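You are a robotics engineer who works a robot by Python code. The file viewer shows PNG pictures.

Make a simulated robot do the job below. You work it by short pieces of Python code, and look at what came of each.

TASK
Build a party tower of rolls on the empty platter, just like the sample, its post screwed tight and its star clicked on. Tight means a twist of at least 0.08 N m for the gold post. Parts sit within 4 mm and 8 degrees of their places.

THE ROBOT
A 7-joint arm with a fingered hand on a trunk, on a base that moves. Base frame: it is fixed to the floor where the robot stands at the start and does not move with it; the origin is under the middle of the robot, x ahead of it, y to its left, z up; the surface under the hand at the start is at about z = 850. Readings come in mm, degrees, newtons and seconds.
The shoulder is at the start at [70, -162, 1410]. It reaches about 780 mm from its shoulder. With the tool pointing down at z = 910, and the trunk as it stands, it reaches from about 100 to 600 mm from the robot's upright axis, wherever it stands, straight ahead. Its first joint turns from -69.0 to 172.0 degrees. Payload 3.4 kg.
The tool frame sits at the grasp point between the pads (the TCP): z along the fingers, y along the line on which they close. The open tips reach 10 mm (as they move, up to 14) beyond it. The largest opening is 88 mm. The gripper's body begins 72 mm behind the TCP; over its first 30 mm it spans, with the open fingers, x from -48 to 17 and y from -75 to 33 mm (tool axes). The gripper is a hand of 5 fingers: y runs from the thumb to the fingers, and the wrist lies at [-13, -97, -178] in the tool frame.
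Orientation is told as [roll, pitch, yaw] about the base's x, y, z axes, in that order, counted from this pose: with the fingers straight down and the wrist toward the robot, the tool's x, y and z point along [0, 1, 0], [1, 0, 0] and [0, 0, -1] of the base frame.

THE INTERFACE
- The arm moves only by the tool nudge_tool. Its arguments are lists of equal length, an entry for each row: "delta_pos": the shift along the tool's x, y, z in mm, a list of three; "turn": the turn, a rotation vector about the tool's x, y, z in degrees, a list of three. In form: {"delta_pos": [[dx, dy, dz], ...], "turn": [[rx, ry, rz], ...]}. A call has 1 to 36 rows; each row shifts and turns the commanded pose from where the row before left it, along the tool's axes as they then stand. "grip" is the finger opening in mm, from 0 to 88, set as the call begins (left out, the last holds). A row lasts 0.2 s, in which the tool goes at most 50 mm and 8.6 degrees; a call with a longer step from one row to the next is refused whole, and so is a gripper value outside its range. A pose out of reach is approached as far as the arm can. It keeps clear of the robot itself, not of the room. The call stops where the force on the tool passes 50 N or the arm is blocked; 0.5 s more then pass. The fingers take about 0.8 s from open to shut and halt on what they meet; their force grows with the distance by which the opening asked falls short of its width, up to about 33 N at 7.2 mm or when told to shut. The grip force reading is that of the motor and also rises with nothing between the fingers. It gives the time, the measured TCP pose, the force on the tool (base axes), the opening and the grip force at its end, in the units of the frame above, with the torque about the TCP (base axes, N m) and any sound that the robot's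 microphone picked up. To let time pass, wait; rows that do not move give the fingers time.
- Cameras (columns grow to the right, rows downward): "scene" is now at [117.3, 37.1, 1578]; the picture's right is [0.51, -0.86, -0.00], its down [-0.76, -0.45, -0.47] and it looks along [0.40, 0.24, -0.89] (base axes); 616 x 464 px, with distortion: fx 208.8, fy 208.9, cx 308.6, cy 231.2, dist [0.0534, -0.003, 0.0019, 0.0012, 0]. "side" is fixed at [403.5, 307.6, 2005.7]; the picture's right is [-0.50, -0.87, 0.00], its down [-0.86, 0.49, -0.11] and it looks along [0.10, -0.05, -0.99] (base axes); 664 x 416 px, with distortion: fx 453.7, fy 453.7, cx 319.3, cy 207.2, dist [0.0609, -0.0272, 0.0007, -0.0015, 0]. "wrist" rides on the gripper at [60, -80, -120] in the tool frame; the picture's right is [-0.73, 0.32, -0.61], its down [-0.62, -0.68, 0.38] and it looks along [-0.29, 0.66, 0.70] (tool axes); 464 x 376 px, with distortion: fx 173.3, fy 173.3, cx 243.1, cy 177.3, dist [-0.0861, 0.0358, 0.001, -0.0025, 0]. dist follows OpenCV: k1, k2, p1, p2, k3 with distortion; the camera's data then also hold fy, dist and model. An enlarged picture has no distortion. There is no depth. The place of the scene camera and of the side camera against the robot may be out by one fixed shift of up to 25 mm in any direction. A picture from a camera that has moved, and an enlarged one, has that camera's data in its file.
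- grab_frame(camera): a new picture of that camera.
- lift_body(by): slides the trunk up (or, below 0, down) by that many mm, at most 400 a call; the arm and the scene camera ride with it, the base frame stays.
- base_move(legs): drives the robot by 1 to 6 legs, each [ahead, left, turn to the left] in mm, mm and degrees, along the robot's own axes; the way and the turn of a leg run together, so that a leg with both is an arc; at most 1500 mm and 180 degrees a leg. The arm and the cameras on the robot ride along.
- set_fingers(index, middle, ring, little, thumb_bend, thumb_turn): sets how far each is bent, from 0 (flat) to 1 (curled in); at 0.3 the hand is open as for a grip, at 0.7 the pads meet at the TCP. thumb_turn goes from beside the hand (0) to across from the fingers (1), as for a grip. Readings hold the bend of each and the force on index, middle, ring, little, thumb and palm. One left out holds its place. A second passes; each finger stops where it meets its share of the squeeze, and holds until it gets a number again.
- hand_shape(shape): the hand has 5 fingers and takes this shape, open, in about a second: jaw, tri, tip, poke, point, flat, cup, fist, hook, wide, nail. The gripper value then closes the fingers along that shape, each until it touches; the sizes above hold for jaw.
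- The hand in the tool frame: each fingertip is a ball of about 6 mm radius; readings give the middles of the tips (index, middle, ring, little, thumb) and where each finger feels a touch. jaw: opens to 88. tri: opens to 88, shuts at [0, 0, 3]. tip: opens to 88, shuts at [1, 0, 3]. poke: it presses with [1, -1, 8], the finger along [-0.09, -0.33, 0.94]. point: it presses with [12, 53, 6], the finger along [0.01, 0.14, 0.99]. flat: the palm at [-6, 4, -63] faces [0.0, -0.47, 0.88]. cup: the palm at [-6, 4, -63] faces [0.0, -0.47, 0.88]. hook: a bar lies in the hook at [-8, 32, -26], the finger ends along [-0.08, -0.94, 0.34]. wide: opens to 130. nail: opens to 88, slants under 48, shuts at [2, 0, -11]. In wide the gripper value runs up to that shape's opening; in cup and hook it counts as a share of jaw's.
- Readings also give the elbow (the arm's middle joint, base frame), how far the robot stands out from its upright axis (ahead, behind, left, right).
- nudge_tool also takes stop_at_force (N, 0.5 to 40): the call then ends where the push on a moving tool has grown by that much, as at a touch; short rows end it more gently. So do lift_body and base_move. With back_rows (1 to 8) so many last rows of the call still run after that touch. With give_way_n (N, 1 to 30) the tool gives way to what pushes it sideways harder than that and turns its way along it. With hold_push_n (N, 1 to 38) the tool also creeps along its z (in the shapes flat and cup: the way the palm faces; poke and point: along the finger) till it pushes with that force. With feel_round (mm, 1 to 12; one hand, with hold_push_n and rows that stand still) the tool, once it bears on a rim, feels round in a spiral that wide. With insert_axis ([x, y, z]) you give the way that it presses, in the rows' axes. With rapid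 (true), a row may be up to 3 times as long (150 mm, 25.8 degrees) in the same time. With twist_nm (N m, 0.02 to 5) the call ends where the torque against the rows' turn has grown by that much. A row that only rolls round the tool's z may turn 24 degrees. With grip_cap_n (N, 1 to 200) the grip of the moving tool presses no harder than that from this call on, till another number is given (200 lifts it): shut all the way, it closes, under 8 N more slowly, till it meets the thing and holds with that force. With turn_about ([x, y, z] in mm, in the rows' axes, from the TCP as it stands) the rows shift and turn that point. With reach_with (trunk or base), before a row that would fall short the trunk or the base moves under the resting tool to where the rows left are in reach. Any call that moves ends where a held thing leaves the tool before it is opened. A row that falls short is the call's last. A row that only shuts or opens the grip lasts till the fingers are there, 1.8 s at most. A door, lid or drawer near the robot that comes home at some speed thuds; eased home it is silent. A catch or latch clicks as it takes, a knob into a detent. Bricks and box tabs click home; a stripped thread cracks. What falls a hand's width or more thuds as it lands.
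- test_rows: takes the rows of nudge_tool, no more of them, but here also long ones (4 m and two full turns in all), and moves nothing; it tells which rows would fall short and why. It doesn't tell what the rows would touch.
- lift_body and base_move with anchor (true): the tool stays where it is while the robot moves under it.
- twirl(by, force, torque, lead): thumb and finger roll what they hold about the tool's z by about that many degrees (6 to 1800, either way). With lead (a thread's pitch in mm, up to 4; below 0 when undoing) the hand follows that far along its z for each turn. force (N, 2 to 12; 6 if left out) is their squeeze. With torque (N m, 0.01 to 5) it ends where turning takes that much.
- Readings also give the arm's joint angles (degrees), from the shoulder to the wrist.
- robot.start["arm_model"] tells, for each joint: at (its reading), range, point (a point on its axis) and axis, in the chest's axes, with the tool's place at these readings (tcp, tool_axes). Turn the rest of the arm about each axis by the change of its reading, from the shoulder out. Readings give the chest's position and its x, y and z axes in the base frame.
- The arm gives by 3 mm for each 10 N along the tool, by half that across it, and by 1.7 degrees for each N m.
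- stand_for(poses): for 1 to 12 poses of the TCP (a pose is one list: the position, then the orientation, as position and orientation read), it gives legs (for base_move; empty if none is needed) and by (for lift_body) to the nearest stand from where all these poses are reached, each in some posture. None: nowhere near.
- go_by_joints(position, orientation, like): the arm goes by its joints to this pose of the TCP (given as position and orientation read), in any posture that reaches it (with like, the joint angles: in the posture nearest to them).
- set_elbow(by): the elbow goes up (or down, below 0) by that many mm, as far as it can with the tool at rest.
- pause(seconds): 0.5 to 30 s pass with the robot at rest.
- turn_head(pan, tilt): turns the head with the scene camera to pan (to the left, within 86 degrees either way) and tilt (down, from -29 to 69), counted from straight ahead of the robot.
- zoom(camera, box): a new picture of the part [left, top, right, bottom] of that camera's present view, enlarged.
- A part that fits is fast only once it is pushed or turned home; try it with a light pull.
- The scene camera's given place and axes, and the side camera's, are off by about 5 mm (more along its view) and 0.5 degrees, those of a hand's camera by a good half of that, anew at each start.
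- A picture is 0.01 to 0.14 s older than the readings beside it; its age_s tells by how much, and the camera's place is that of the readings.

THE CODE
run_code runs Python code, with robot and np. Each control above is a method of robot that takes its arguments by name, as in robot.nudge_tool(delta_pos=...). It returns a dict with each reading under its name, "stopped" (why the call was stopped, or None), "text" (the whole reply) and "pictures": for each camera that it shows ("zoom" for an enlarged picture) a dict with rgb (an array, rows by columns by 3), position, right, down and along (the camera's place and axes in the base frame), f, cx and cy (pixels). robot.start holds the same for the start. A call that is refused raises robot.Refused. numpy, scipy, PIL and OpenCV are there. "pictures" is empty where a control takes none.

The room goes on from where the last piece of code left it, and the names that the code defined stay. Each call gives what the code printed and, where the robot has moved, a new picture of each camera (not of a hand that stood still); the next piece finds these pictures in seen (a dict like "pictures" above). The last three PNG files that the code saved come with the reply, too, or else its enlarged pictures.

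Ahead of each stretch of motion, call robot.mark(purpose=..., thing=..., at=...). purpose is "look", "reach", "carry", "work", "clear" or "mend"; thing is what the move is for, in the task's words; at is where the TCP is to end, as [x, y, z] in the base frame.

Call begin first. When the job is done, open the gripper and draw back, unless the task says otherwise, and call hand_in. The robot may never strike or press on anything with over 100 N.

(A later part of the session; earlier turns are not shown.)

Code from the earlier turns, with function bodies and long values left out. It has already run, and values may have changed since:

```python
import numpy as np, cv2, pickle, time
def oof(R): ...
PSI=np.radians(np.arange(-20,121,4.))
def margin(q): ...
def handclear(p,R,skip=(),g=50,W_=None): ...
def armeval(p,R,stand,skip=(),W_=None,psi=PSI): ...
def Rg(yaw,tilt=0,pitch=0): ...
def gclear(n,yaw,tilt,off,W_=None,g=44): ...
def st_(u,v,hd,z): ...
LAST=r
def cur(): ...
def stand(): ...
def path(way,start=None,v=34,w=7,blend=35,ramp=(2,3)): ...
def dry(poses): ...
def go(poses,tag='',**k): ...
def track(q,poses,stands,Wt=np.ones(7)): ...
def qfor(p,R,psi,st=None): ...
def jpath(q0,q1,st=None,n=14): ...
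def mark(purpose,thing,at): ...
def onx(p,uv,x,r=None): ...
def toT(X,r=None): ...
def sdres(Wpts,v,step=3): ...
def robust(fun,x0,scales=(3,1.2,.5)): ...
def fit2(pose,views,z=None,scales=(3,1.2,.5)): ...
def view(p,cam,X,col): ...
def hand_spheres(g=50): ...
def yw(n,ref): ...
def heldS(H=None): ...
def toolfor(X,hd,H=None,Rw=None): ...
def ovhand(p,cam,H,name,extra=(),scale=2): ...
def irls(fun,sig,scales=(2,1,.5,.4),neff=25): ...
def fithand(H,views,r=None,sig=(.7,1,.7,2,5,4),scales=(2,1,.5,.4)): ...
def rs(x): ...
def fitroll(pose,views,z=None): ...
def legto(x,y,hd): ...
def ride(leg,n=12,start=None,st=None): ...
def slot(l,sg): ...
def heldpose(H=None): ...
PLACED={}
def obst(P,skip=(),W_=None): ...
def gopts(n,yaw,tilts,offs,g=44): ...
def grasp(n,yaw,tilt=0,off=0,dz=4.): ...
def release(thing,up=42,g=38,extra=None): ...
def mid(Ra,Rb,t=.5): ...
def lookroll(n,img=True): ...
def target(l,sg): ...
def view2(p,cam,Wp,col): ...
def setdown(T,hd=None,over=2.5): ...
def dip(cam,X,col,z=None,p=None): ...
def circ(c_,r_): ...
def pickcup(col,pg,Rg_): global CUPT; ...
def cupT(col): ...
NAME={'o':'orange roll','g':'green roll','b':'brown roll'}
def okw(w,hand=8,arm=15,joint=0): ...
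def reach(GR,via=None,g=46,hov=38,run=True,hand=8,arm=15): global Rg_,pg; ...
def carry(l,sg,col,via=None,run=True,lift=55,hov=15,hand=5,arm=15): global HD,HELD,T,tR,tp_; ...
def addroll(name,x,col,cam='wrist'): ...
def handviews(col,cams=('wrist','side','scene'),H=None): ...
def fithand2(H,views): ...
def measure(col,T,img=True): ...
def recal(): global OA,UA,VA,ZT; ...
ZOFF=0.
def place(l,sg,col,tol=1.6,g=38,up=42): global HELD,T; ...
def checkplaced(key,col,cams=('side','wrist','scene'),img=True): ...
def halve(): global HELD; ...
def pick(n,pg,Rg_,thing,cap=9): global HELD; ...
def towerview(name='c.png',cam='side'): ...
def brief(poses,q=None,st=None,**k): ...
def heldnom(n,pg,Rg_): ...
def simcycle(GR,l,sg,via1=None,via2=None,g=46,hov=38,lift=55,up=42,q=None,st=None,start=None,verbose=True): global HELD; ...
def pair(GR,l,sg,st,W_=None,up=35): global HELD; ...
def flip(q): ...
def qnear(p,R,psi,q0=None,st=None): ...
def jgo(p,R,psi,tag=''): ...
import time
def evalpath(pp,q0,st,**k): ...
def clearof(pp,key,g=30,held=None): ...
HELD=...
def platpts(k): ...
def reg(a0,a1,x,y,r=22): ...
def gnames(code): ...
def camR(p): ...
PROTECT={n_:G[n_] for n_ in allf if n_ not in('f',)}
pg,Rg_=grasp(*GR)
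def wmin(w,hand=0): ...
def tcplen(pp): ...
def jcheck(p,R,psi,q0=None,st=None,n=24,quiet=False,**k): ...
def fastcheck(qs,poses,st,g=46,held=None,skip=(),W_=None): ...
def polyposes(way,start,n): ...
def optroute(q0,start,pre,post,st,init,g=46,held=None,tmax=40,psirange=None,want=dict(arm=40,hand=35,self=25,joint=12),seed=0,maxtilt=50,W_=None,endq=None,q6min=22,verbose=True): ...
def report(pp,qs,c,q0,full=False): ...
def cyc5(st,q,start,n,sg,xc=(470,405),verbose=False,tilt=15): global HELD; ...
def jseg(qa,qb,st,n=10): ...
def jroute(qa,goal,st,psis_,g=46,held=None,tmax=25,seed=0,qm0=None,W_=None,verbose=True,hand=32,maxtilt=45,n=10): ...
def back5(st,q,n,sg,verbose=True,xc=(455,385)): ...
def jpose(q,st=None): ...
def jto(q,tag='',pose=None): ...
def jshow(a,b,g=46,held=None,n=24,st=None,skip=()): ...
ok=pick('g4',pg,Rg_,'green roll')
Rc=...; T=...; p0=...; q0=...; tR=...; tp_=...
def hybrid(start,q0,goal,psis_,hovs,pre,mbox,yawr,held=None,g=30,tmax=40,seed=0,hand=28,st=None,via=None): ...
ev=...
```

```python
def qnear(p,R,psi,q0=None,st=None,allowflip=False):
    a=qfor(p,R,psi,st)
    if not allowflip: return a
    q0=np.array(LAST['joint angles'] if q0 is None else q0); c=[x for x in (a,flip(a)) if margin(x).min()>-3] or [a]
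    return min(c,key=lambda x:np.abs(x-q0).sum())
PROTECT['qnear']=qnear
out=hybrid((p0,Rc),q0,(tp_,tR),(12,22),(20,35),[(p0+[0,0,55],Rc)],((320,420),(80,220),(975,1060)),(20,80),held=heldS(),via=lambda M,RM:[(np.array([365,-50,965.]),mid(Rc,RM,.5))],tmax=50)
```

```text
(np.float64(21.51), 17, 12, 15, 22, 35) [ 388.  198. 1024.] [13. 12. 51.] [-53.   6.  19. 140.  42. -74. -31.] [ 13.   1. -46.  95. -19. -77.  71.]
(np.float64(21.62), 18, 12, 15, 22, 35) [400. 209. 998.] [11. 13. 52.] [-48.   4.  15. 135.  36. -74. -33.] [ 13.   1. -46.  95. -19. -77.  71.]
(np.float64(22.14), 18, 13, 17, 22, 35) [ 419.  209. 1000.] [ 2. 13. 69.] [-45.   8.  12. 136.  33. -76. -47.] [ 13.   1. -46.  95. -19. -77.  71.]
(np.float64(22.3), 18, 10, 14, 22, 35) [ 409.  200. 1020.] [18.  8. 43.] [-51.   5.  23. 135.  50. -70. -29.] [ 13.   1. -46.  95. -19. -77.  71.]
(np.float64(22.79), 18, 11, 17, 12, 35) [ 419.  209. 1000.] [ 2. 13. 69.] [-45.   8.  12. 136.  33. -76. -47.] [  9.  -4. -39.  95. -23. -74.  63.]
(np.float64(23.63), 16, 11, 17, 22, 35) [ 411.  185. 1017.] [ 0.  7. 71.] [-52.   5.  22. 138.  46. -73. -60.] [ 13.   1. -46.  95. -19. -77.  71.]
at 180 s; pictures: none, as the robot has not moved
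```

```python
o=out[1]; c=jshow(o[8],o[9],30,heldS()); print(np.round(c['self']))
for psi in (35,50,62):
    qb=qnear(tp_+[0,0,18],tR,psi); c=jshow(o[8],qb,30,heldS()); print(np.round(c['self']))
o=out[2]
for psi in (35,50,62):
    qb=qnear(tp_+[0,0,18],tR,psi); c=jshow(o[8],qb,30,heldS()); print(np.round(c['self']))
```

```text
24 rows len 403 arm 82 post 9 hand 12 s4- 20 self 3 joint 4 dq 5 q6 74 qend [ 13.   1. -46.  95. -19. -77.  71.]
    bulge 49 sink 33 end [ 580.  551. 1021.] [15. -0.  6.] [(83, 'star'), (64, 'star'), (58, 'star'), (70, 'star'), (79, 'post'), (84, 'table'), (85, 'platter'), (62, 's4-'), (38, 's4-'), (16, 's4-'), (12, 's4-'), (22, 's4+')]
[ 8.  8.  7.  6.  5.  6.  5.  4.  5.  4.  3.  4.  9. 17. 27. 38. 37. 36. 36. 35. 34. 34. 33. 32.]
24 rows len 404 arm 83 post 8 hand 4 s4- 19 self 7 joint 5 dq 5 q6 74 qend [ 20.   6. -56.  92. -14. -76.  82.]
    bulge 48 sink 30 end [ 580.  551. 1004.] [15. -0.  6.] [(83, 'star'), (64, 'star'), (64, 'star'), (82, 'post'), (84, 'post'), (86, 'table'), (80, 's4-'), (53, 's4-'), (30, 's4-'), (8, 's4-'), (4, 's4-'), (8, 's4+')]
[ 8.  8.  8.  7.  8.  9. 10. 10. 12. 14. 16. 22. 30. 40. 43. 43. 43. 43. 42. 42. 42. 42. 41. 41.]
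24 rows len 416 arm 72 post 23 hand 11 s4- 22 self 8 joint 3 dq 6 q6 74 qend [ 29.  11. -69.  92.  -7. -78.  94.]
    bulge 62 sink 17 end [ 580.  551. 1004.] [15. -0.  6.] [(83, 'star'), (67, 'star'), (78, 'star'), (85, 'post'), (91, 'post'), (95, 's4-'), (69, 's4-'), (49, 's4-'), (35, 's4-'), (21, 's4-'), (14, 's4-'), (11, 's4-')]
[ 8.  9.  9.  9. 10. 13. 14. 17. 20. 25. 32. 42. 47. 47. 47. 47. 47. 48. 48. 48. 48. 48. 48. 49.]
24 rows len 438 arm 69 post 22 hand 12 s4- 22 self 8 joint 2 dq 6 q6 74 qend [ 36.  13. -79.  92.  -1. -79. 103.]
    bulge 83 sink 10 end [ 580.  551. 1005.] [15. -0.  6.] [(83, 'star'), (70, 'star'), (90, 'post'), (90, 'post'), (100, 'post'), (89, 's4-'), (73, 's4-'), (62, 's4-'), (51, 's4-'), (37, 's4-'), (23, 's4-'), (12, 's4-')]
[ 8.  9.  9. 10. 12. 14. 17. 21. 26. 34. 44. 49. 49. 49. 49. 49. 49. 50. 50. 50. 51. 51. 52. 52.]
24 rows len 394 arm 82 post 8 hand 3 s4- 20 self 15 joint 5 dq 6 q6 76 qend [ 20.   6. -56.  92. -14. -76.  82.]
    bulge 46 sink 32 end [ 580.  551. 1004.] [15. -0.  6.] [(78, 'star'), (62, 'star'), (63, 'star'), (76, 'post'), (80, 'post'), (89, 'table'), (81, 's4-'), (53, 's4-'), (31, 's4-'), (8, 's4-'), (3, 's4-'), (8, 's4+')]
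[15. 17. 17. 16. 17. 18. 20. 21. 23. 26. 29. 34. 41. 47. 46. 45. 45. 44. 44. 43. 43. 42. 42. 41.]
24 rows len 404 arm 72 post 23 hand 10 s4+ 22 self 15 joint 3 dq 6 q6 76 qend [ 29.  11. -69.  92.  -7. -78.  94.]
    bulge 57 sink 20 end [ 580.  551. 1004.] [15. -0.  6.] [(78, 'star'), (65, 'star'), (76, 'star'), (81, 'post'), (91, 'post'), (95, 's4-'), (69, 's4-'), (48, 's4-'), (33, 's4-'), (17, 's4-'), (12, 's4-'), (10, 's4+')]
[15. 17. 18. 18. 20. 22. 25. 28. 32. 38. 44. 51. 51. 50. 50. 50. 50. 49. 49. 49. 49. 49. 49. 49.]
24 rows len 423 arm 69 post 22 hand 12 s4- 22 self 15 joint 2 dq 7 q6 76 qend [ 36.  13. -79.  92.  -1. -79. 103.]
    bulge 76 sink 12 end [ 580.  551. 1005.] [15. -0.  6.] [(78, 'star'), (69, 'star'), (84, 'post'), (87, 'post'), (101, 'post'), (89, 's4-'), (70, 's4-'), (58, 's4-'), (48, 's4-'), (31, 's4-'), (20, 's4-'), (12, 's4-')]
[15. 17. 18. 19. 21. 25. 28. 32. 39. 46. 52. 52. 52. 52. 52. 52. 51. 51. 51. 51. 52. 52. 52. 52.]
at 180 s; pictures: none, as the robot has not moved
```

```python
for yw2,d2 in ((25,[-30,-30,40]),(35,[-45,-50,40]),(45,[-60,-70,40])):
  for psi in (30,45,60):
    M2=tp_+d2; R2=Rg(yw2,15); qb=qnear(M2,R2,psi); print(yw2,psi,end=' '); c=jshow(out[2][8],qb,30,heldS(),n=16)
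    pp3=path([(tp_+[-5,-5,28],mid(R2,tR,.9)),(tp_+[0,0,15],tR)],start=(M2,R2),v=25,w=7,blend=15)+[(tp_,tR),(tp_+[0,0,28],tR)]
    qs=track(qb,pp3,[stand()]*len(pp3)); print('    rows',end=' '); report(pp3[:-2],qs[:-2],fastcheck(qs[:-2],pp3[:-2],stand(),30,heldS()),qb); print('    q6 at set/up',np.round(qs[-2:,5]))
```

```text
25 30 16 rows len 345 arm 88 post 6 hand 38 s4- 14 self 15 joint 5 dq 7 q6 72 qend [ 11.  12. -48. 107.  -4. -72.  57.]
    bulge 25 sink 13 end [ 550.  521. 1026.] [15. -0. 25.] [(78, 'star'), (66, 'star'), (77, 'post'), (78, 'post'), (96, 'post'), (66, 's4-'), (43, 's4-'), (38, 's4-')]
    rows 6 rows len 47 arm 111 post 0 hand 11 s4- 5 self 32 joint 7 dq 5 q6 72 qend [ 12.   0. -45.  92. -20. -73.  72.]
    q6 at set/up [-70. -75.]
25 45 16 rows len 347 arm 85 post 15 hand 39 s4- 15 self 15 joint 5 dq 8 q6 73 qend [ 20.  18. -60. 107.  -1. -73.  70.]
    bulge 24 sink 6 end [ 550.  521. 1027.] [15. -0. 25.] [(78, 'star'), (73, 'star'), (78, 'post'), (89, 'post'), (89, 's4-'), (61, 's4-'), (47, 's4-'), (42, 's4-')]
    rows 6 rows len 47 arm 85 post 0 hand 11 s4- 5 self 42 joint 4 dq 4 q6 73 qend [ 20.   7. -57.  92. -13. -76.  84.]
    q6 at set/up [-73. -78.]
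25 60 16 rows len 363 arm 77 post 15 hand 39 s4- 15 self 15 joint 5 dq 9 q6 72 qend [ 31.  23. -74. 107.   3. -72.  84.]
    bulge 43 sink 2 end [ 550.  521. 1027.] [15. -0. 25.] [(78, 'star'), (82, 'post'), (84, 'post'), (106, 'post'), (84, 's4-'), (69, 's4-'), (58, 's4-'), (46, 's4-')]
    rows 6 rows len 47 arm 70 post 3 hand 11 s4- 5 self 49 joint 2 dq 4 q6 73 qend [ 30.  11. -71.  92.  -6. -78.  96.]
    q6 at set/up [-75. -80.]
35 30 16 rows len 318 arm 89 post 6 hand 46 s4- 15 self 15 joint 5 dq 6 q6 69 qend [  7.  15. -44. 112.   3. -69.  45.]
    bulge 18 sink 8 end [ 535.  501. 1027.] [15.  0. 35.] [(78, 'star'), (69, 'star'), (75, 'post'), (76, 'post'), (89, 'post'), (80, 's4-'), (57, 's4-'), (48, 's4-')]
    rows 7 rows len 69 arm 111 post 0 hand 11 s4- 6 self 26 joint 9 dq 6 q6 69 qend [  9.  -3. -40.  92. -23. -71.  67.]
    q6 at set/up [-68. -73.]
35 45 16 rows len 320 arm 89 post 15 hand 46 s4- 15 self 15 joint 5 dq 7 q6 68 qend [ 17.  22. -57. 112.   5. -68.  59.]
    bulge 14 sink 3 end [ 535.  501. 1027.] [15.  0. 35.] [(78, 'star'), (75, 'star'), (78, 'post'), (84, 'post'), (99, 's4-'), (74, 's4-'), (59, 's4-'), (50, 's4-')]
    rows 7 rows len 69 arm 89 post 0 hand 11 s4- 6 self 38 joint 6 dq 5 q6 69 qend [ 17.   4. -52.  92. -16. -75.  79.]
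    q6 at set/up [-72. -77.]
35 60 16 rows len 335 arm 81 post 15 hand 46 s4- 15 self 15 joint 5 dq 8 q6 66 qend [ 28.  27. -72. 112.   6. -66.  73.]
    bulge 33 sink 1 end [ 535.  501. 1027.] [15.  0. 35.] [(78, 'star'), (80, 'post'), (83, 'post'), (100, 'post'), (92, 's4-'), (78, 's4-'), (68, 's4-'), (54, 's4-')]
    rows 7 rows len 69 arm 75 post 4 hand 11 s4- 6 self 47 joint 3 dq 4 q6 68 qend [ 26.  10. -65.  92.  -9. -77.  91.]
    q6 at set/up [-75. -80.]
45 30 16 rows len 293 arm 89 post 7 hand 57 s4- 15 self 15 joint 5 dq 5 q6 66 qend [  4.  18. -41. 115.  12. -66.  31.]
    bulge 13 sink 4 end [ 520.  481. 1027.] [15.  0. 45.] [(78, 'star'), (71, 'star'), (75, 'post'), (75, 'post'), (83, 'post'), (94, 's4-'), (72, 's4-'), (60, 's4-')]
    rows 9 rows len 94 arm 108 post 0 hand 11 s4- 8 self 19 joint 11 dq 6 q6 67 qend [  6.  -7. -34.  92. -26. -68.  61.]
    q6 at set/up [-65. -71.]
45 45 16 rows len 294 arm 89 sstar 15 hand 57 s4- 15 self 15 joint 5 dq 6 q6 64 qend [ 13.  26. -53. 115.  12. -64.  46.]
    bulge 9 sink 1 end [ 520.  481. 1027.] [15.  0. 45.] [(78, 'star'), (76, 'star'), (77, 'post'), (81, 'post'), (96, 'post'), (87, 's4-'), (72, 's4-'), (62, 's4-')]
    rows 9 rows len 94 arm 91 post 0 hand 11 s4- 8 self 33 joint 7 dq 5 q6 64 qend [ 13.   1. -46.  92. -19. -73.  73.]
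    q6 at set/up [-70. -75.]
45 60 16 rows len 309 arm 80 sstar 14 hand 57 s4- 15 self 15 joint 5 dq 7 q6 61 qend [ 25.  32. -68. 115.  12. -61.  61.]
    bulge 26 sink 0 end [ 520.  481. 1027.] [15.  0. 45.] [(78, 'star'), (79, 'post'), (82, 'post'), (95, 'post'), (101, 's4-'), (88, 's4-'), (78, 's4-'), (65, 's4-')]
    rows 9 rows len 94 arm 81 post 2 hand 11 s4- 8 self 43 joint 4 dq 4 q6 62 qend [ 22.   8. -60.  92. -12. -76.  86.]
    q6 at set/up [-74. -79.]
at 180 s; pictures: none, as the robot has not moved
```

```python
M2=tp_+[-45,-50,40]; R2=Rg(35,15)
out=hybrid((p0,Rc),q0,(M2-[0,0,40],R2),(45,),(40,),[(p0+[0,0,55],Rc)],((335,410),(70,190),(955,1010)),(40,90),held=heldS(),via=lambda M,RM:[(np.array([365,-50,965.]),mid(Rc,RM,.5))],tmax=35,seed=3)
```

```text
(np.float64(12.72), 28, 30, 17, 45, 40) [400. 129. 991.] [16.  8. 79.] [-52.  26.  21. 122.  67. -74. -60.] [ 17.  22. -57. 112.   5. -68.  59.]
(np.float64(12.77), 29, 38, 17, 45, 40) [383. 150. 974.] [14.  7. 73.] [-52.  16.  21. 122.  61. -71. -61.] [ 17.  22. -57. 112.   5. -68.  59.]
(np.float64(12.79), 28, 31, 16, 45, 40) [360. 107. 960.] [21. 12. 65.] [-55.  18.  24. 114.  67. -69. -59.] [ 17.  22. -57. 112.   5. -68.  59.]
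(np.float64(12.82), 26, 31, 15, 45, 40) [375. 182. 962.] [17. 12. 61.] [-50.  10.  17. 124.  49. -70. -46.] [ 17.  22. -57. 112.   5. -68.  59.]
(np.float64(12.82), 30, 28, 16, 45, 40) [401. 152. 985.] [17. -2. 68.] [-51.  15.  27. 117.  75. -71. -67.] [ 17.  22. -57. 112.   5. -68.  59.]
(np.float64(12.83), 27, 27, 14, 45, 40) [ 369.  111. 1004.] [25. -0. 49.] [-59.  10.  37. 115.  85. -70. -62.] [ 17.  22. -57. 112.   5. -68.  59.]
at 180 s; pictures: none, as the robot has not moved
```

```python
o=out[1]; pp=o[10]; qs=track(q0,pp,[stand()]*len(pp)); report(pp[2:],qs[2:],fastcheck(qs[2:],pp[2:],stand(),30,heldS()),q0)
def finish5(l,sg,col,M2,R2,psi):
    global HELD,T,tp_,tR
    qb=qnear(M2,R2,psi); c=jshow(LAST['joint angles'],qb,30,heldS())
    if not(c['hand'].min()>28 and c['arm'].min()>35 and c['self'].min()>5): print('not run'); return False
    r=jto(qb,'over',(M2,R2))
    if r['stopped'] or not 22<r['finger_gap']<32: return False
    pp3=path([(tp_+[-5,-5,28],mid(R2,tR,.9)),(tp_+[0,0,15],tR)],v=25,w=7,blend=15)
    qs=track(LAST['joint angles'],pp3,[stand()]*len(pp3)); c=fastcheck(qs,pp3,stand(),30,heldS()); report(pp3,qs,c,np.array(LAST['joint angles']))
    if c['hand'].min()>7 and dry(pp3+[(tp_,tR)]):
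        r=go(pp3,'hover'); HELD=measure(col,T); return True
    return False
if dry(pp):
    mark('carry','green roll, layer 5',tp_); r=go(pp,'corridor')
    if not r['stopped']: ok=finish5(5,-1,'g',M2,R2,45); print(ok)
```

```text
15 rows len 310 arm 66 sample 12 hand 35 g3 0 self 15 joint 7 dq 24 q6 47 qend [-52.  16.  21. 122.  61. -71. -61.]
every row is in reach
corridor t 184.3 p [384.1, 150.1, 973.6] o [14.5, 7.5, 72.4] F [-0.3, 0.6, -0.6] gap 26.2 gf 9.1 ff [3.8, 4.8, 0.0, 0.0, 8.3, 0.0] | q [-52.7, 17.9, 19.8, 122.1, 61.1, -69.2, -59.3] psi 55.0 stand [ 199.3  299.1   25.  1448.5]  
   extra {'touch': [[6.3, 15.3, 3.0], [-7.0, 14.5, 2.9], None, None, [0.3, -16.0, 2.0]], "joints allow a turn about the tool's z of": [30.0, -210.0]}
24 rows len 397 arm 55 post 10 hand 38 star 5 self 30 joint 12 dq 5 q6 68 qend [ 17.  23. -57. 112.   5. -68.  59.]
    bulge 38 sink 15 end [ 535.  501. 1027.] [15.  0. 35.] [(73, 'sample'), (62, 'star'), (41, 'star'), (42, 'star'), (63, 'post'), (57, 'post'), (61, 'post'), (75, 'post'), (77, 's4-'), (58, 's4-'), (45, 's4-'), (45, 's4-')]
over t 187.4 p [534.4, 500.5, 1026.6] o [15.0, -0.1, 35.1] F [-0.1, -0.2, -0.5] gap 26.1 gf 9.6 ff [3.2, 5.0, 0.1, 0.0, 8.2, 0.1] | q [14.2, 21.4, -54.5, 112.6, 4.3, -68.0, 56.1] psi 42.0 stand [ 200.8  300.8   25.  1448.1]  
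   extra {'touch': [[7.4, 15.3, 3.3], [-7.3, 13.9, 2.2], None, None, [-1.2, -16.1, 2.6]]}
7 rows len 70 arm 93 post 0 hand 11 s4- 6 self 36 joint 6 dq 5 q6 69 qend [ 15.   3. -49.  92. -18. -74.  76.]
every row is in reach
hover t 189.2 p [578.8, 552.4, 1002.7] o [15.1, -0.4, 6.3] F [-0.1, -0.2, -1.3] gap 26.1 gf 9.3 ff [3.1, 5.2, 0.1, 0.0, 8.2, 0.0] | q [15.1, 3.0, -50.0, 92.2, -17.6, -74.3, 76.6] psi 27.0 stand [ 199.8  301.1   25.  1447.6]  
   extra {'touch': [[7.0, 15.5, 3.1], [-6.7, 14.6, 2.9], None, None, [0.2, -16.7, 1.6]], "joints allow a turn about the tool's z of": [10.0, -90.0]}
  fit [-2.31 -1.02  0.03 -0.78  0.23 -2.28] wrist off [-1.26 -0.64  0.2 ] [('wrist', 0.82), ('side', 0.89), ('scene', 0.85)] 
  err u,v,z [ 0.25 -1.08 16.02] angles [-0.88  0.11 -2.1 ]
True
at 189 s; pictures: scene, wrist, side, a.png, b.png, c.png
```

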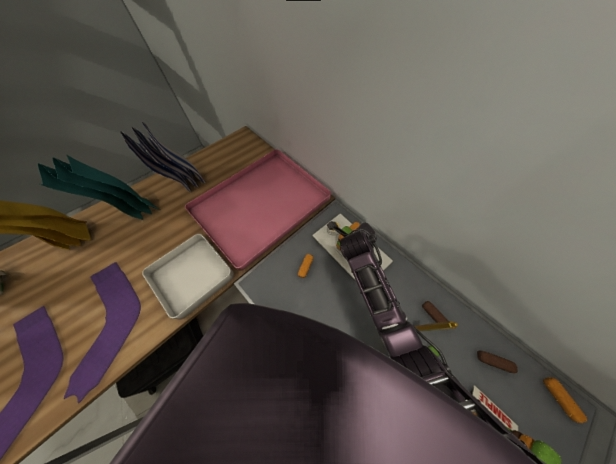

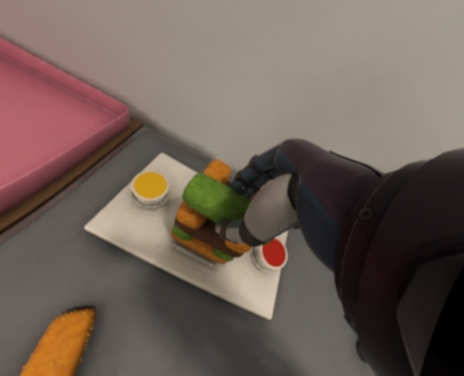

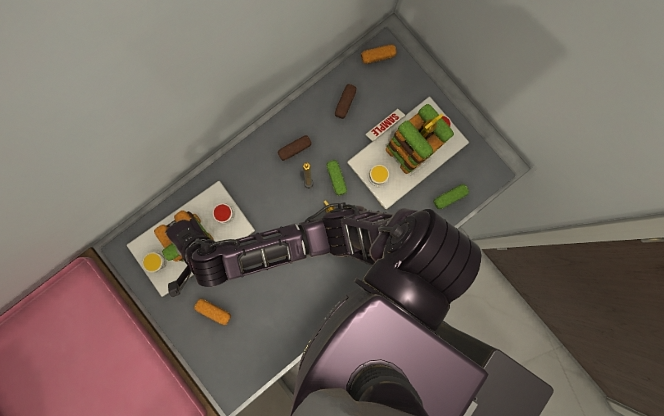

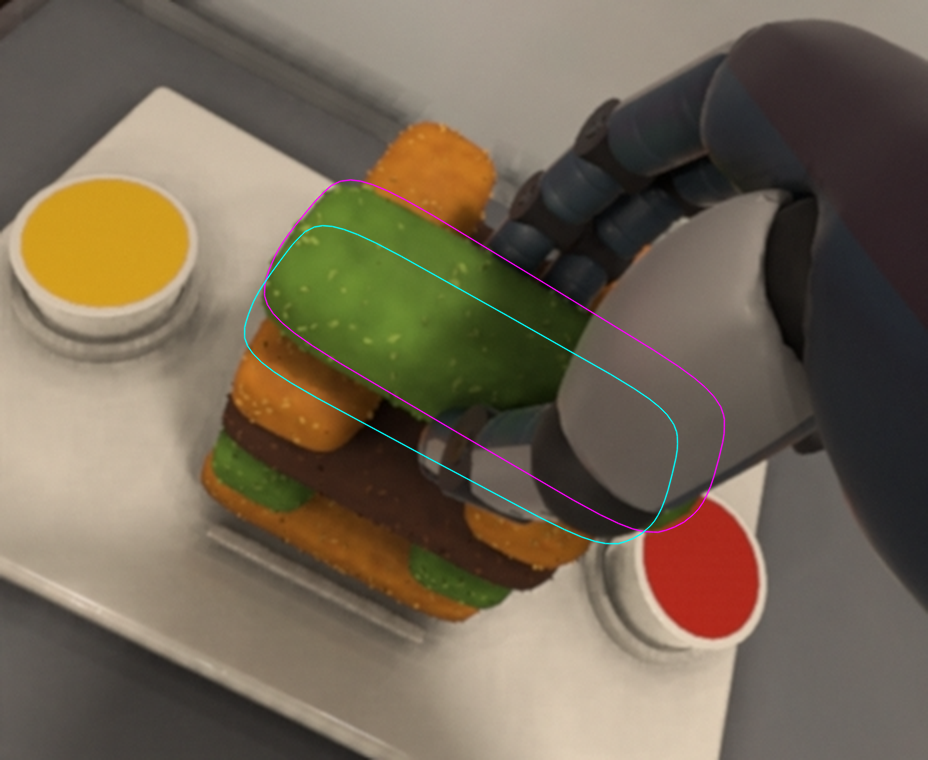

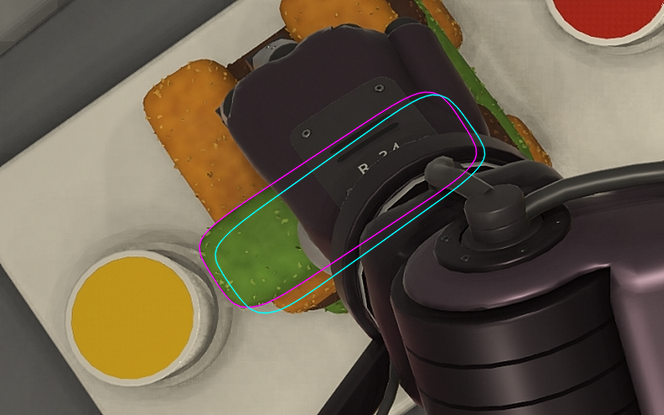

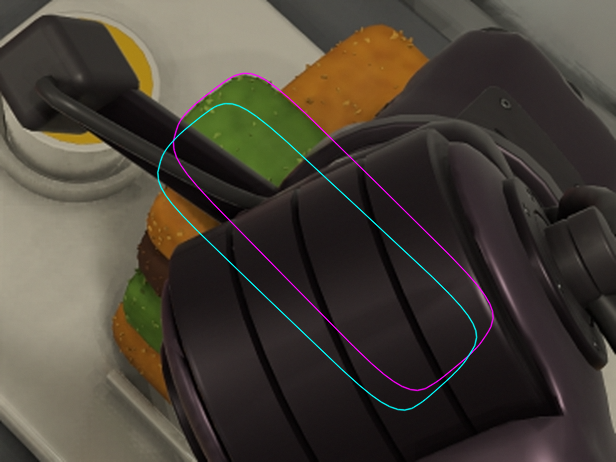

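```python
def release(thing,up=42,g=38,extra=None):
    p0,Rc=cur(); way=[(p0+[0,0,up],Rc)]+list(extra or []); mark('clear',thing,way[-1][0])
    if extra: pp=[(p0,Rc)]*2+path([(p0+[0,0,14],Rc)],v=10,ramp=(1,0))+path(way,start=(p0+[0,0,14],Rc),v=32,w=7.5,blend=14,ramp=(1,2))
    else: pp=[(p0,Rc)]*2+path(way,v=20,ramp=(2,1))
    return go(pp,'release',grip=g)
def place(l,sg,col,tol=1.6,g=38,up=42,extra=None):
    global T,HELD
    T=slot(l,sg); T[2]+=ZOFF; key='s%d%s'%(l,'+' if sg>0 else '-')
    r=setdown(T,T[3] if l%2==1 else T[3]+180,over=2.); HELD=measure(col,T,False); X,an=heldpose(); e_=X-T[:3]; da=(an[2]-T[3]+90)%180-90
    if np.linalg.norm(e_[:2])>tol or abs(da)>3 or e_[2]>2.4: print('not released'); return False
    release(NAME[col]+', layer %d'%l,up=up,g=g,extra=extra); PLACED[key]=slot(l,sg); checkplaced(key,col); return True
PROTECT.update(release=release,place=place)
ex=[(tp_+[-10,-10,45],mid(tR,R2,.25)),(M2+[0,0,12],R2)]
PLACED['s5-']=slot(5,-1)
pp=path([(tp_+[0,0,14],tR)],start=(tp_,tR),v=10,ramp=(1,0))+path([(tp_+[0,0,30],tR)]+ex,start=(tp_+[0,0,14],tR),v=32,w=7.5,blend=14,ramp=(1,2))
qs=track(LAST['joint angles'],pp,[stand()]*len(pp)); c=fastcheck(qs,pp,stand(),38); report(pp,qs,c,np.array(LAST['joint angles'])); print(np.round(c['hand']),np.round(c['joint']))
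del PLACED['s5-']
if c['joint'].min()>2.5 and c['hand'][3:].min()>3:
    halve(); ok=place(5,-1,'g',up=30,extra=ex); print(ok)
```

```text
8 rows len 97 arm 94 post 7 hand 2 s5- 0 self 37 joint 4 dq 7 q6 70 qend [ 15.  21. -54. 115.   5. -70.  55.]
[ 2.  4. 12. 23. 26. 28. 31. 33.] [ 9.  7.  4.  4.  6.  8. 10. 11.]
set t 190.8 p [579.3, 552.6, 987.6] o [15.0, 0.3, 6.8] F [0.2, 0.1, 0.5] gap 26.5 gf 9.0 ff [3.2, 5.2, 0.1, 0.0, 8.6, 0.0] | q [14.9, 2.8, -49.9, 89.2, -17.3, -71.4, 76.8] psi 28.0 stand [ 199.6  301.    25.  1447.6] STOP: stopped in row 5: the force on the tool changed by as much as was asked; the commanded pose now lies on the row's line, as far along as the tool got
   extra {'touch': [[6.9, 14.8, 3.4], [-6.9, 14.5, 4.1], None, None, [0.0, -16.3, 2.4]], "joints allow a turn about the tool's z of": [20.0, -200.0], 'stopped in row 5': "the force on the tool changed by as much as was asked; the commanded pose now lies on the row's line, as far along as the tool got"}
  fit [ 1.62  0.18 -0.22 -0.56  0.98  0.03] wrist off [-1.39 -0.8  -0.49] [('wrist', 0.75), ('side', 0.89), ('scene', 0.77)] 
  err u,v,z [0.57 0.68 0.73] angles [-0.21  1.14 -0.36]
release t 194.0 p [534.7, 502.7, 1039.1] o [14.9, 0.0, 35.0] F [-1.0, 0.2, 0.1] gap 37.9 gf 0.1 ff [0.0, 0.0, 0.0, 0.0, 0.1, 0.0] | q [14.3, 20.7, -53.3, 114.7, 4.8, -71.0, 54.9] psi 41.0 stand [ 200.3  301.2   25.  1447.3]  
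   extra {"joints allow a turn about the tool's z of": [20.0, -240.0]}
  placed s5- side [ 0.19  0.46 -0.02 -0.99] 0.85 131
  placed s5- wrist [ 0.11  0.09 -0.15 -1.09] 0.67 209
  placed s5- scene [ 0.42 -0.01  0.05 -0.79] 0.88 139
True
at 194 s; pictures: scene, wrist, side, a.png, b.png
```

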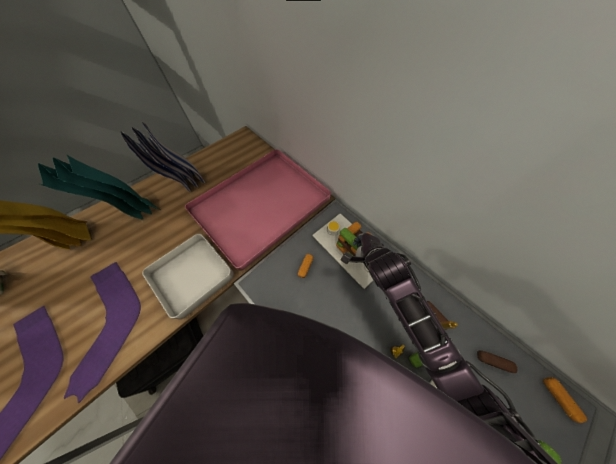

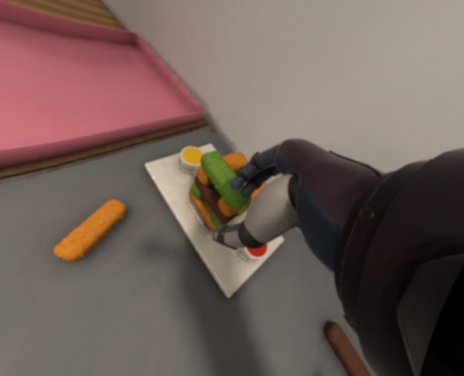

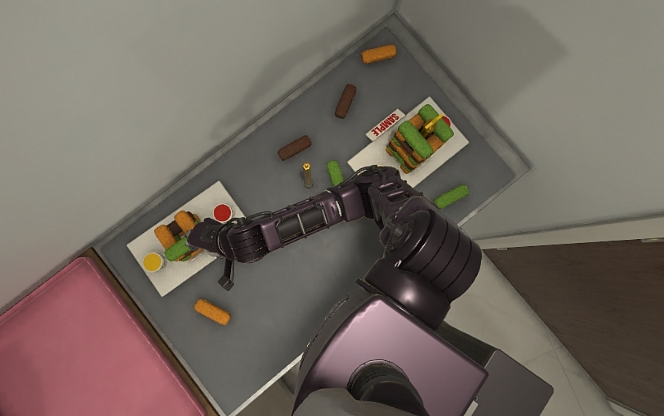

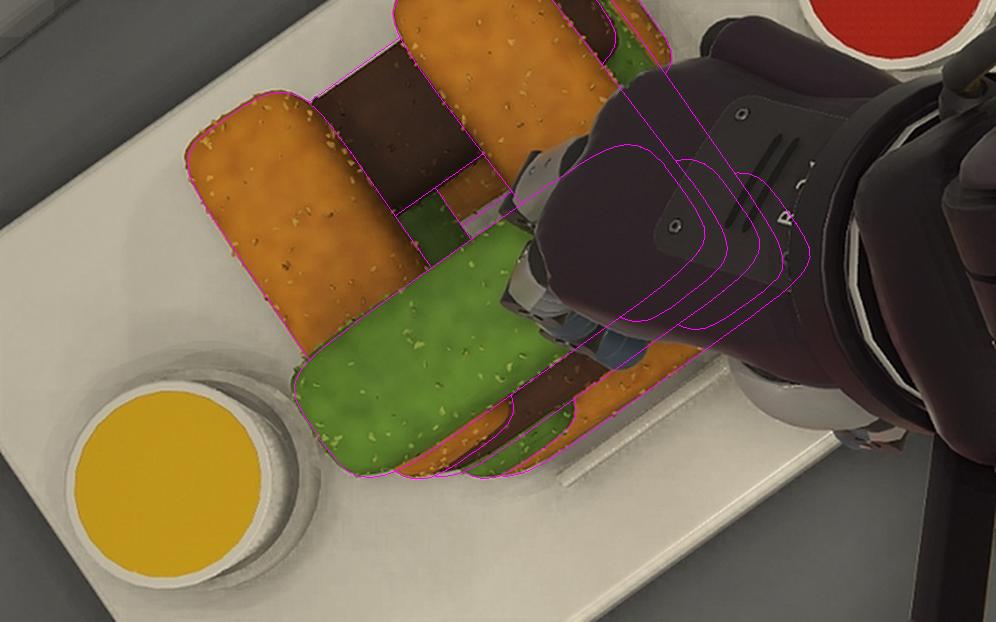

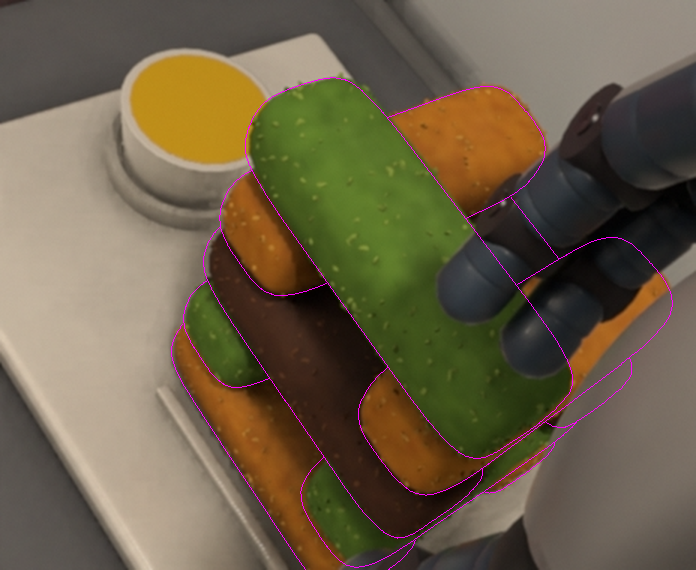

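```python
Ast=st_(232,320,25,1448)
for st in (stand(),Ast,st_(225,310,15,1448)):
  print(np.round(st))
  for GRx in (('g3',yw('g3',0),15,0),('g3',yw('g3',0),0,0),('g2',yw('g2',0),15,0),('g2',yw('g2',0),0,0),('g2',yw('g2',0),-15,0),('g2',yw('g2',180),0,0),('g2',yw('g2',180),15,0),('g2',yw('g2',180),-15,0)):
    px,Rx=grasp(*GRx); e1=armeval(px,Rx,st,(GRx[0],)); e2=armeval(px+[0,0,45],Rx,st,(GRx[0],))
    if e1 is None: print(GRx,'far'); continue
    jm=np.minimum(e1['jm'],e2['jm']); sc=np.minimum(e1['sc'],e2['sc']); cl=np.minimum(e1['cl'],e2['cl']); s_=np.minimum(np.minimum(jm*3,sc+10),cl-10); k=s_.argmax()
    print('  ',GRx[0],round(GRx[1]),GRx[2],'best psi',round(np.degrees(PSI[k])),'joint',round(jm[k]),'self',round(sc[k]),'cl',round(cl[k]),np.round(e1['q'][k]),handclear(px,Rx,(GRx[0],),46)[0])
```

```text
[ 200.  301.   25. 1447.]
   g3 -2 15 best psi 80 joint 9 self 16 cl 130 [-51.  12.  40.  66. 119. -41. -85.] (28.5, 'platterB', 22)
   g3 -2 0 best psi 84 joint 5 self 8 cl 149 [-55.   8.  35.  79. 111. -21. -84.] (28.6, 'platterB', 22)
   g2 -29 15 best psi 100 joint 1 self -6 cl 138 [-59.   6.   8.  96. -71. -15. 130.] (17.2, 'platterB', 18)
   g2 -29 0 best psi 120 joint 7 self 39 cl 146 [-45.  41. -40. 102. -45. -67. 135.] (15.5, 'platterB', 18)
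   g2 -29 -15 best psi 44 joint 10 self 29 cl 144 [-49.  22. -19. 104. -43. -67. 101.] (13.8, 'platterB', 18)
   g2 151 0 best psi 68 joint -4 self 57 cl -10 [ -39.   33.    2.   92.   63.  -79. -139.] (-8.1, 'sample', 0)
   g2 151 15 best psi 84 joint 3 self 83 cl 13 [ -26.   47.  -25.   90.   68.  -73. -115.] (17.2, 'platterB', 26)
   g2 151 -15 best psi 72 joint 1 self 51 cl -13 [ -43.   30.    9.   88.   73.  -75. -160.] (-10.8, 'sample', 0)
[ 176.  354.   25. 1448.]
   g3 -2 15 best psi 72 joint 15 self 31 cl 130 [-44.  20.  45.  49. 119. -50. -88.] (28.5, 'platterB', 22)
   g3 -2 0 best psi 76 joint 10 self 20 cl 149 [-50.  14.  41.  68. 112. -29. -86.] (28.6, 'platterB', 22)
   g2 -29 15 best psi 88 joint 3 self 2 cl 138 [-57.   7.  18.  92. -50.  -5. 110.] (17.2, 'platterB', 18)
   g2 -29 0 best psi 76 joint 5 self 2 cl 146 [-56.   8.  12.  99. -37. -27.  88.] (15.5, 'platterB', 18)
   g2 -29 -15 best psi 96 joint 10 self 56 cl 144 [-47.  38. -26. 102. -34. -69. 113.] (13.8, 'platterB', 18)
   g2 151 0 best psi 96 joint 12 self 85 cl -10 [ -36.   51.  -14.   82.   83.  -65. -144.] (-8.1, 'sample', 0)
   g2 151 15 best psi 92 joint 4 self 89 cl 20 [ -26.   51.  -24.   82.   74.  -73. -125.] (17.2, 'platterB', 26)
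   g2 151 -15 best psi 68 joint -7 self 54 cl -13 [ -39.   31.   17.   77.   73.  -82. -169.] (-10.8, 'sample', 0)
[ 171.  343.   15. 1448.]
   g3 -2 15 best psi 68 joint 17 self 40 cl 130 [-42.  24.  35.  61. 112. -43. -78.] (28.5, 'platterB', 22)
   g3 -2 0 best psi 68 joint 14 self 30 cl 149 [-46.  19.  33.  76.  95. -26. -70.] (28.6, 'platterB', 22)
   g2 -29 15 best psi 120 joint 8 self 69 cl 138 [-47.  45. -29.  96. -58. -41. 149.] (17.2, 'platterB', 18)
   g2 -29 0 best psi 112 joint 18 self 80 cl 146 [-36.  50. -43. 102. -38. -61. 130.] (15.5, 'platterB', 18)
   g2 -29 -15 best psi 56 joint 16 self 40 cl 144 [-44.  26. -14. 103. -37. -61.  88.] (13.8, 'platterB', 18)
   g2 151 0 best psi 72 joint -5 self 82 cl -10 [ -24.   43.  -12.   83.   69.  -81. -142.] (-8.1, 'sample', 0)
   g2 151 15 best psi 120 joint 26 self 121 cl 17 [  25.   59.  -95.   82.   96.  -53. -119.] (17.2, 'platterB', 26)
   g2 151 -15 best psi 64 joint -7 self 68 cl -13 [ -29.   36.    4.   80.   72.  -83. -163.] (-10.8, 'sample', 0)
at 194 s; pictures: none, as the robot has not moved
```

```python
q0=np.array(LAST['joint angles'])
for tl in (15,20,25):
    px,Rx=grasp('g3',yw('g3',0),tl,0); print('tilt',tl,gclear('g3',yw('g3',0),tl,0))
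    for psi in (60,75,88):
        qb=qnear(px+[0,0,50],Rx,psi); print('  ',psi,end=' '); c=jshow(q0,qb,38,n=16)
GR=('g3',yw('g3',0),20,0); pg,Rg_=grasp(*GR)
for qm in (np.array([-52,16,21,122,61,-71,-61.]),np.array([-54,18,22,114,67,-66,-59.]),np.array([-52,24,18,116,70,-62,-50.])):
    c=jshow(q0,qm,38); s_=jpose(qm)
    pp=path([(np.r_[(s_[0][:2]+pg[:2])/2-[12,0],960],mid(s_[1],Rg_,.5)),(pg+[0,0,65],Rg_),(pg+[0,0,38],Rg_)],start=s_,v=44,w=7.6,blend=45)+[(pg+[0,0,19],Rg_),(pg,Rg_)]
    qs=track(qm,pp,[stand()]*len(pp)); print('   rows',end=' '); report(pp,qs,fastcheck(qs,pp,stand(),skip=('g3',)),qm)
```

```text
tilt 15 (np.float64(19.4), 'own', 0)
   60 16 rows len 646 arm -18 post 7 hand -16 post 7 self 6 joint 10 dq 8 q6 56 qend [-48.   1.  60.  81.  93. -56. -68.]
    bulge 97 sink 36 end [369. -67. 926.] [15. -0. -2.] [(33, 's5-'), (17, 's5-'), (45, 's5-'), (-10, 'post'), (-3, 'post'), (-9, 'star'), (-5, 'scups'), (16, 'platterB')]
   75 16 rows len 643 arm 7 post 6 hand -1 star 10 self 12 joint 10 dq 8 q6 45 qend [-55.   6.  49.  81. 105. -45. -70.]
    bulge 90 sink 37 end [369. -67. 926.] [15. -0. -2.] [(33, 's5-'), (17, 's5-'), (47, 's5-'), (9, 'post'), (28, 'post'), (-1, 'star'), (10, 'scups'), (18, 'platterB')]
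   88 16 rows len 648 arm 25 post 6 hand -11 star 10 self 21 joint 5 dq 9 q6 37 qend [-61.  12.  39.  81. 118. -37. -75.]
    bulge 91 sink 35 end [369. -67. 926.] [15. -0. -2.] [(33, 's5-'), (26, 's5-'), (60, 's5-'), (26, 'post'), (38, 'table'), (-11, 'star'), (14, 'table'), (21, 'platterB')]
tilt 20 (np.float64(16.3), 'own', 0)
   60 16 rows len 647 arm -22 post 6 hand -20 post 6 self 11 joint 10 dq 8 q6 60 qend [-47.   4.  61.  76.  97. -60. -69.]
    bulge 97 sink 38 end [369. -67. 926.] [20. -0. -2.] [(33, 's5-'), (18, 's5-'), (53, 's5-'), (-20, 'post'), (-4, 'post'), (-8, 'star'), (-6, 'scups'), (16, 'platterB')]
   75 16 rows len 644 arm 0 post 6 hand -6 star 10 self 17 joint 10 dq 8 q6 50 qend [-54.   9.  49.  76. 110. -50. -72.]
    bulge 92 sink 39 end [369. -67. 926.] [20. -0. -2.] [(33, 's5-'), (20, 's5-'), (55, 'post'), (2, 'post'), (27, 'star'), (-6, 'star'), (7, 'scups'), (18, 'platterB')]
   88 16 rows len 649 arm 19 post 6 hand -6 star 10 self 24 joint 7 dq 9 q6 43 qend [-59.  14.  40.  76. 123. -43. -77.]
    bulge 97 sink 37 end [369. -67. 926.] [20. -0. -2.] [(33, 's5-'), (26, 's5-'), (57, 'post'), (20, 'post'), (30, 'table'), (-6, 'star'), (9, 'g2'), (22, 'platterB')]
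tilt 25 (np.float64(12.9), 'own', 0)
   60 16 rows len 648 arm -31 post 6 hand -29 post 6 self 16 joint 10 dq 8 q6 65 qend [-46.   7.  61.  70. 100. -65. -70.]
    bulge 99 sink 41 end [369. -67. 926.] [25. -0. -2.] [(33, 's5-'), (19, 's5-'), (46, 'post'), (-29, 'post'), (-5, 'post'), (-9, 'star'), (-3, 'scups'), (17, 'platterB')]
   75 16 rows len 646 arm -7 post 6 hand -13 star 9 self 21 joint 10 dq 9 q6 56 qend [-53.  11.  49.  70. 113. -56. -73.]
    bulge 96 sink 41 end [369. -67. 926.] [25. -0. -2.] [(33, 's5-'), (25, 's5-'), (48, 'post'), (-6, 'post'), (14, 'star'), (-11, 'star'), (1, 'g2'), (20, 'platterB')]
   88 16 rows len 651 arm 12 post 6 hand -9 star 10 self 28 joint 8 dq 9 q6 49 qend [-58.  16.  39.  70. 127. -49. -78.]
    bulge 102 sink 38 end [369. -67. 926.] [25. -0. -2.] [(33, 's5-'), (27, 's5-'), (51, 'post'), (14, 'post'), (17, 'star'), (-9, 'star'), (3, 'g2'), (23, 'platterB')]
24 rows len 396 arm 55 post 13 hand 29 s5- 2 self 27 joint 10 dq 5 q6 71 qend [-52.  16.  21. 122.  61. -71. -61.]
    bulge 38 sink 12 end [384. 153. 974.] [14.  7. 73.] [(33, 's5-'), (29, 's5-'), (38, 's5-'), (57, 's5-'), (79, 's5-'), (69, 'post'), (58, 'post'), (58, 'post'), (68, 'post'), (68, 'star'), (63, 'star'), (75, 'sample')]
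   rows 15 rows len 274 arm 66 sample 1 hand 3 table 14 self 9 joint 7 dq 7 q6 55 qend [-43.   9.  55.  59. 104. -56. -81.]
24 rows len 435 arm 45 sample 22 hand 26 s5- 2 self 30 joint 10 dq 5 q6 66 qend [-54.  18.  22. 114.  67. -66. -59.]
    bulge 48 sink 13 end [371. 126. 953.] [19.  9. 64.] [(33, 's5-'), (26, 's5-'), (39, 's5-'), (59, 's5-'), (75, 'post'), (55, 'post'), (47, 'post'), (55, 'post'), (51, 'star'), (44, 'star'), (54, 'star'), (46, 'sample')]
   rows 14 rows len 246 arm 49 sample 0 hand 3 table 13 self 12 joint 6 dq 7 q6 53 qend [-44.  10.  52.  59. 107. -55. -82.]
24 rows len 399 arm 44 post 12 hand 27 s5- 2 self 41 joint 10 dq 5 q6 62 qend [-52.  24.  18. 116.  70. -62. -50.]
    bulge 46 sink 14 end [399. 151. 967.] [21.  7. 62.] [(33, 's5-'), (27, 's5-'), (40, 's5-'), (60, 's5-'), (73, 'post'), (54, 'post'), (46, 'post'), (51, 'post'), (63, 'star'), (54, 'star'), (48, 'star'), (49, 'sample')]
   rows 14 rows len 271 arm 44 sample 0 hand 3 table 13 self 15 joint 5 dq 7 q6 50 qend [-45.  11.  49.  59. 111. -53. -83.]
at 194 s; pictures: none, as the robot has not moved
```

```python
GR=('g3',yw('g3',0),17,0); pg,Rg_=grasp(*GR); QM=np.array([-52,17,20,122,61,-70,-60.])
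c=jshow(q0,QM,38)
mark('reach','green roll',pg); r=jto(QM,'corridor')
if not r['stopped']:
    p0,Rc=cur(); q0=np.array(LAST['joint angles'])
    pp=path([(np.r_[(p0[:2]+pg[:2])/2-[12,0],960],mid(Rc,Rg_,.5)),(pg+[0,0,65],Rg_),(pg+[0,0,38],Rg_)],v=44,w=7.6,blend=45)
    qs=track(q0,pp,[stand()]*len(pp)); c=fastcheck(qs,pp,stand()); report(pp,qs,c,q0)
    if c['hand'].min()>18 and c['arm'].min()>35 and dry(pp+[(pg,Rg_)]):
        r=go(pp,'hover',grip=46); o=lookroll('g3')
```

```text
24 rows len 394 arm 55 post 13 hand 29 s5- 2 self 29 joint 10 dq 5 q6 70 qend [-52.  17.  20. 122.  61. -70. -60.]
    bulge 39 sink 12 end [385. 155. 973.] [14.  7. 73.] [(33, 's5-'), (29, 's5-'), (38, 's5-'), (57, 's5-'), (80, 's5-'), (69, 'post'), (58, 'post'), (59, 'post'), (68, 'post'), (68, 'star'), (63, 'star'), (75, 'star')]
corridor t 197.1 p [385.2, 155.7, 973.0] o [14.3, 7.2, 72.9] F [-0.4, 0.5, -0.1] gap 37.9 gf 0.1 ff [0.1, 0.1, 0.1, 0.0, 0.1, 0.0] | q [-52.6, 19.0, 18.1, 122.4, 60.8, -67.8, -58.0] psi 55.0 stand [ 199.7  298.7   25.  1447.7]  
13 rows len 238 arm 66 sample 1 hand 23 g3 12 self 10 joint 5 dq 5 q6 49 qend [-52.   6.  51.  76. 104. -49. -72.]
every row is in reach
hover t 200.0 p [368.9, -67.0, 913.8] o [17.1, -0.1, -2.0] F [0.2, -0.2, 0.5] gap 45.1 gf 0.1 ff [0.1, 0.1, 0.1, 0.0, 0.1, 0.0] | q [-51.8, 6.0, 51.2, 76.3, 104.2, -49.3, -72.0] psi 70.0 stand [ 199.4  298.2   25.  1447.7]  
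   extra {"joints allow a turn about the tool's z of": [20.0, -100.0]}
   g3 side [0.02 0.25 0.16] 0.87
   g3 wrist [ 0.24 -0.66  1.58] 0.75
at 200 s; pictures: scene, wrist, side, a.png, b.png
```

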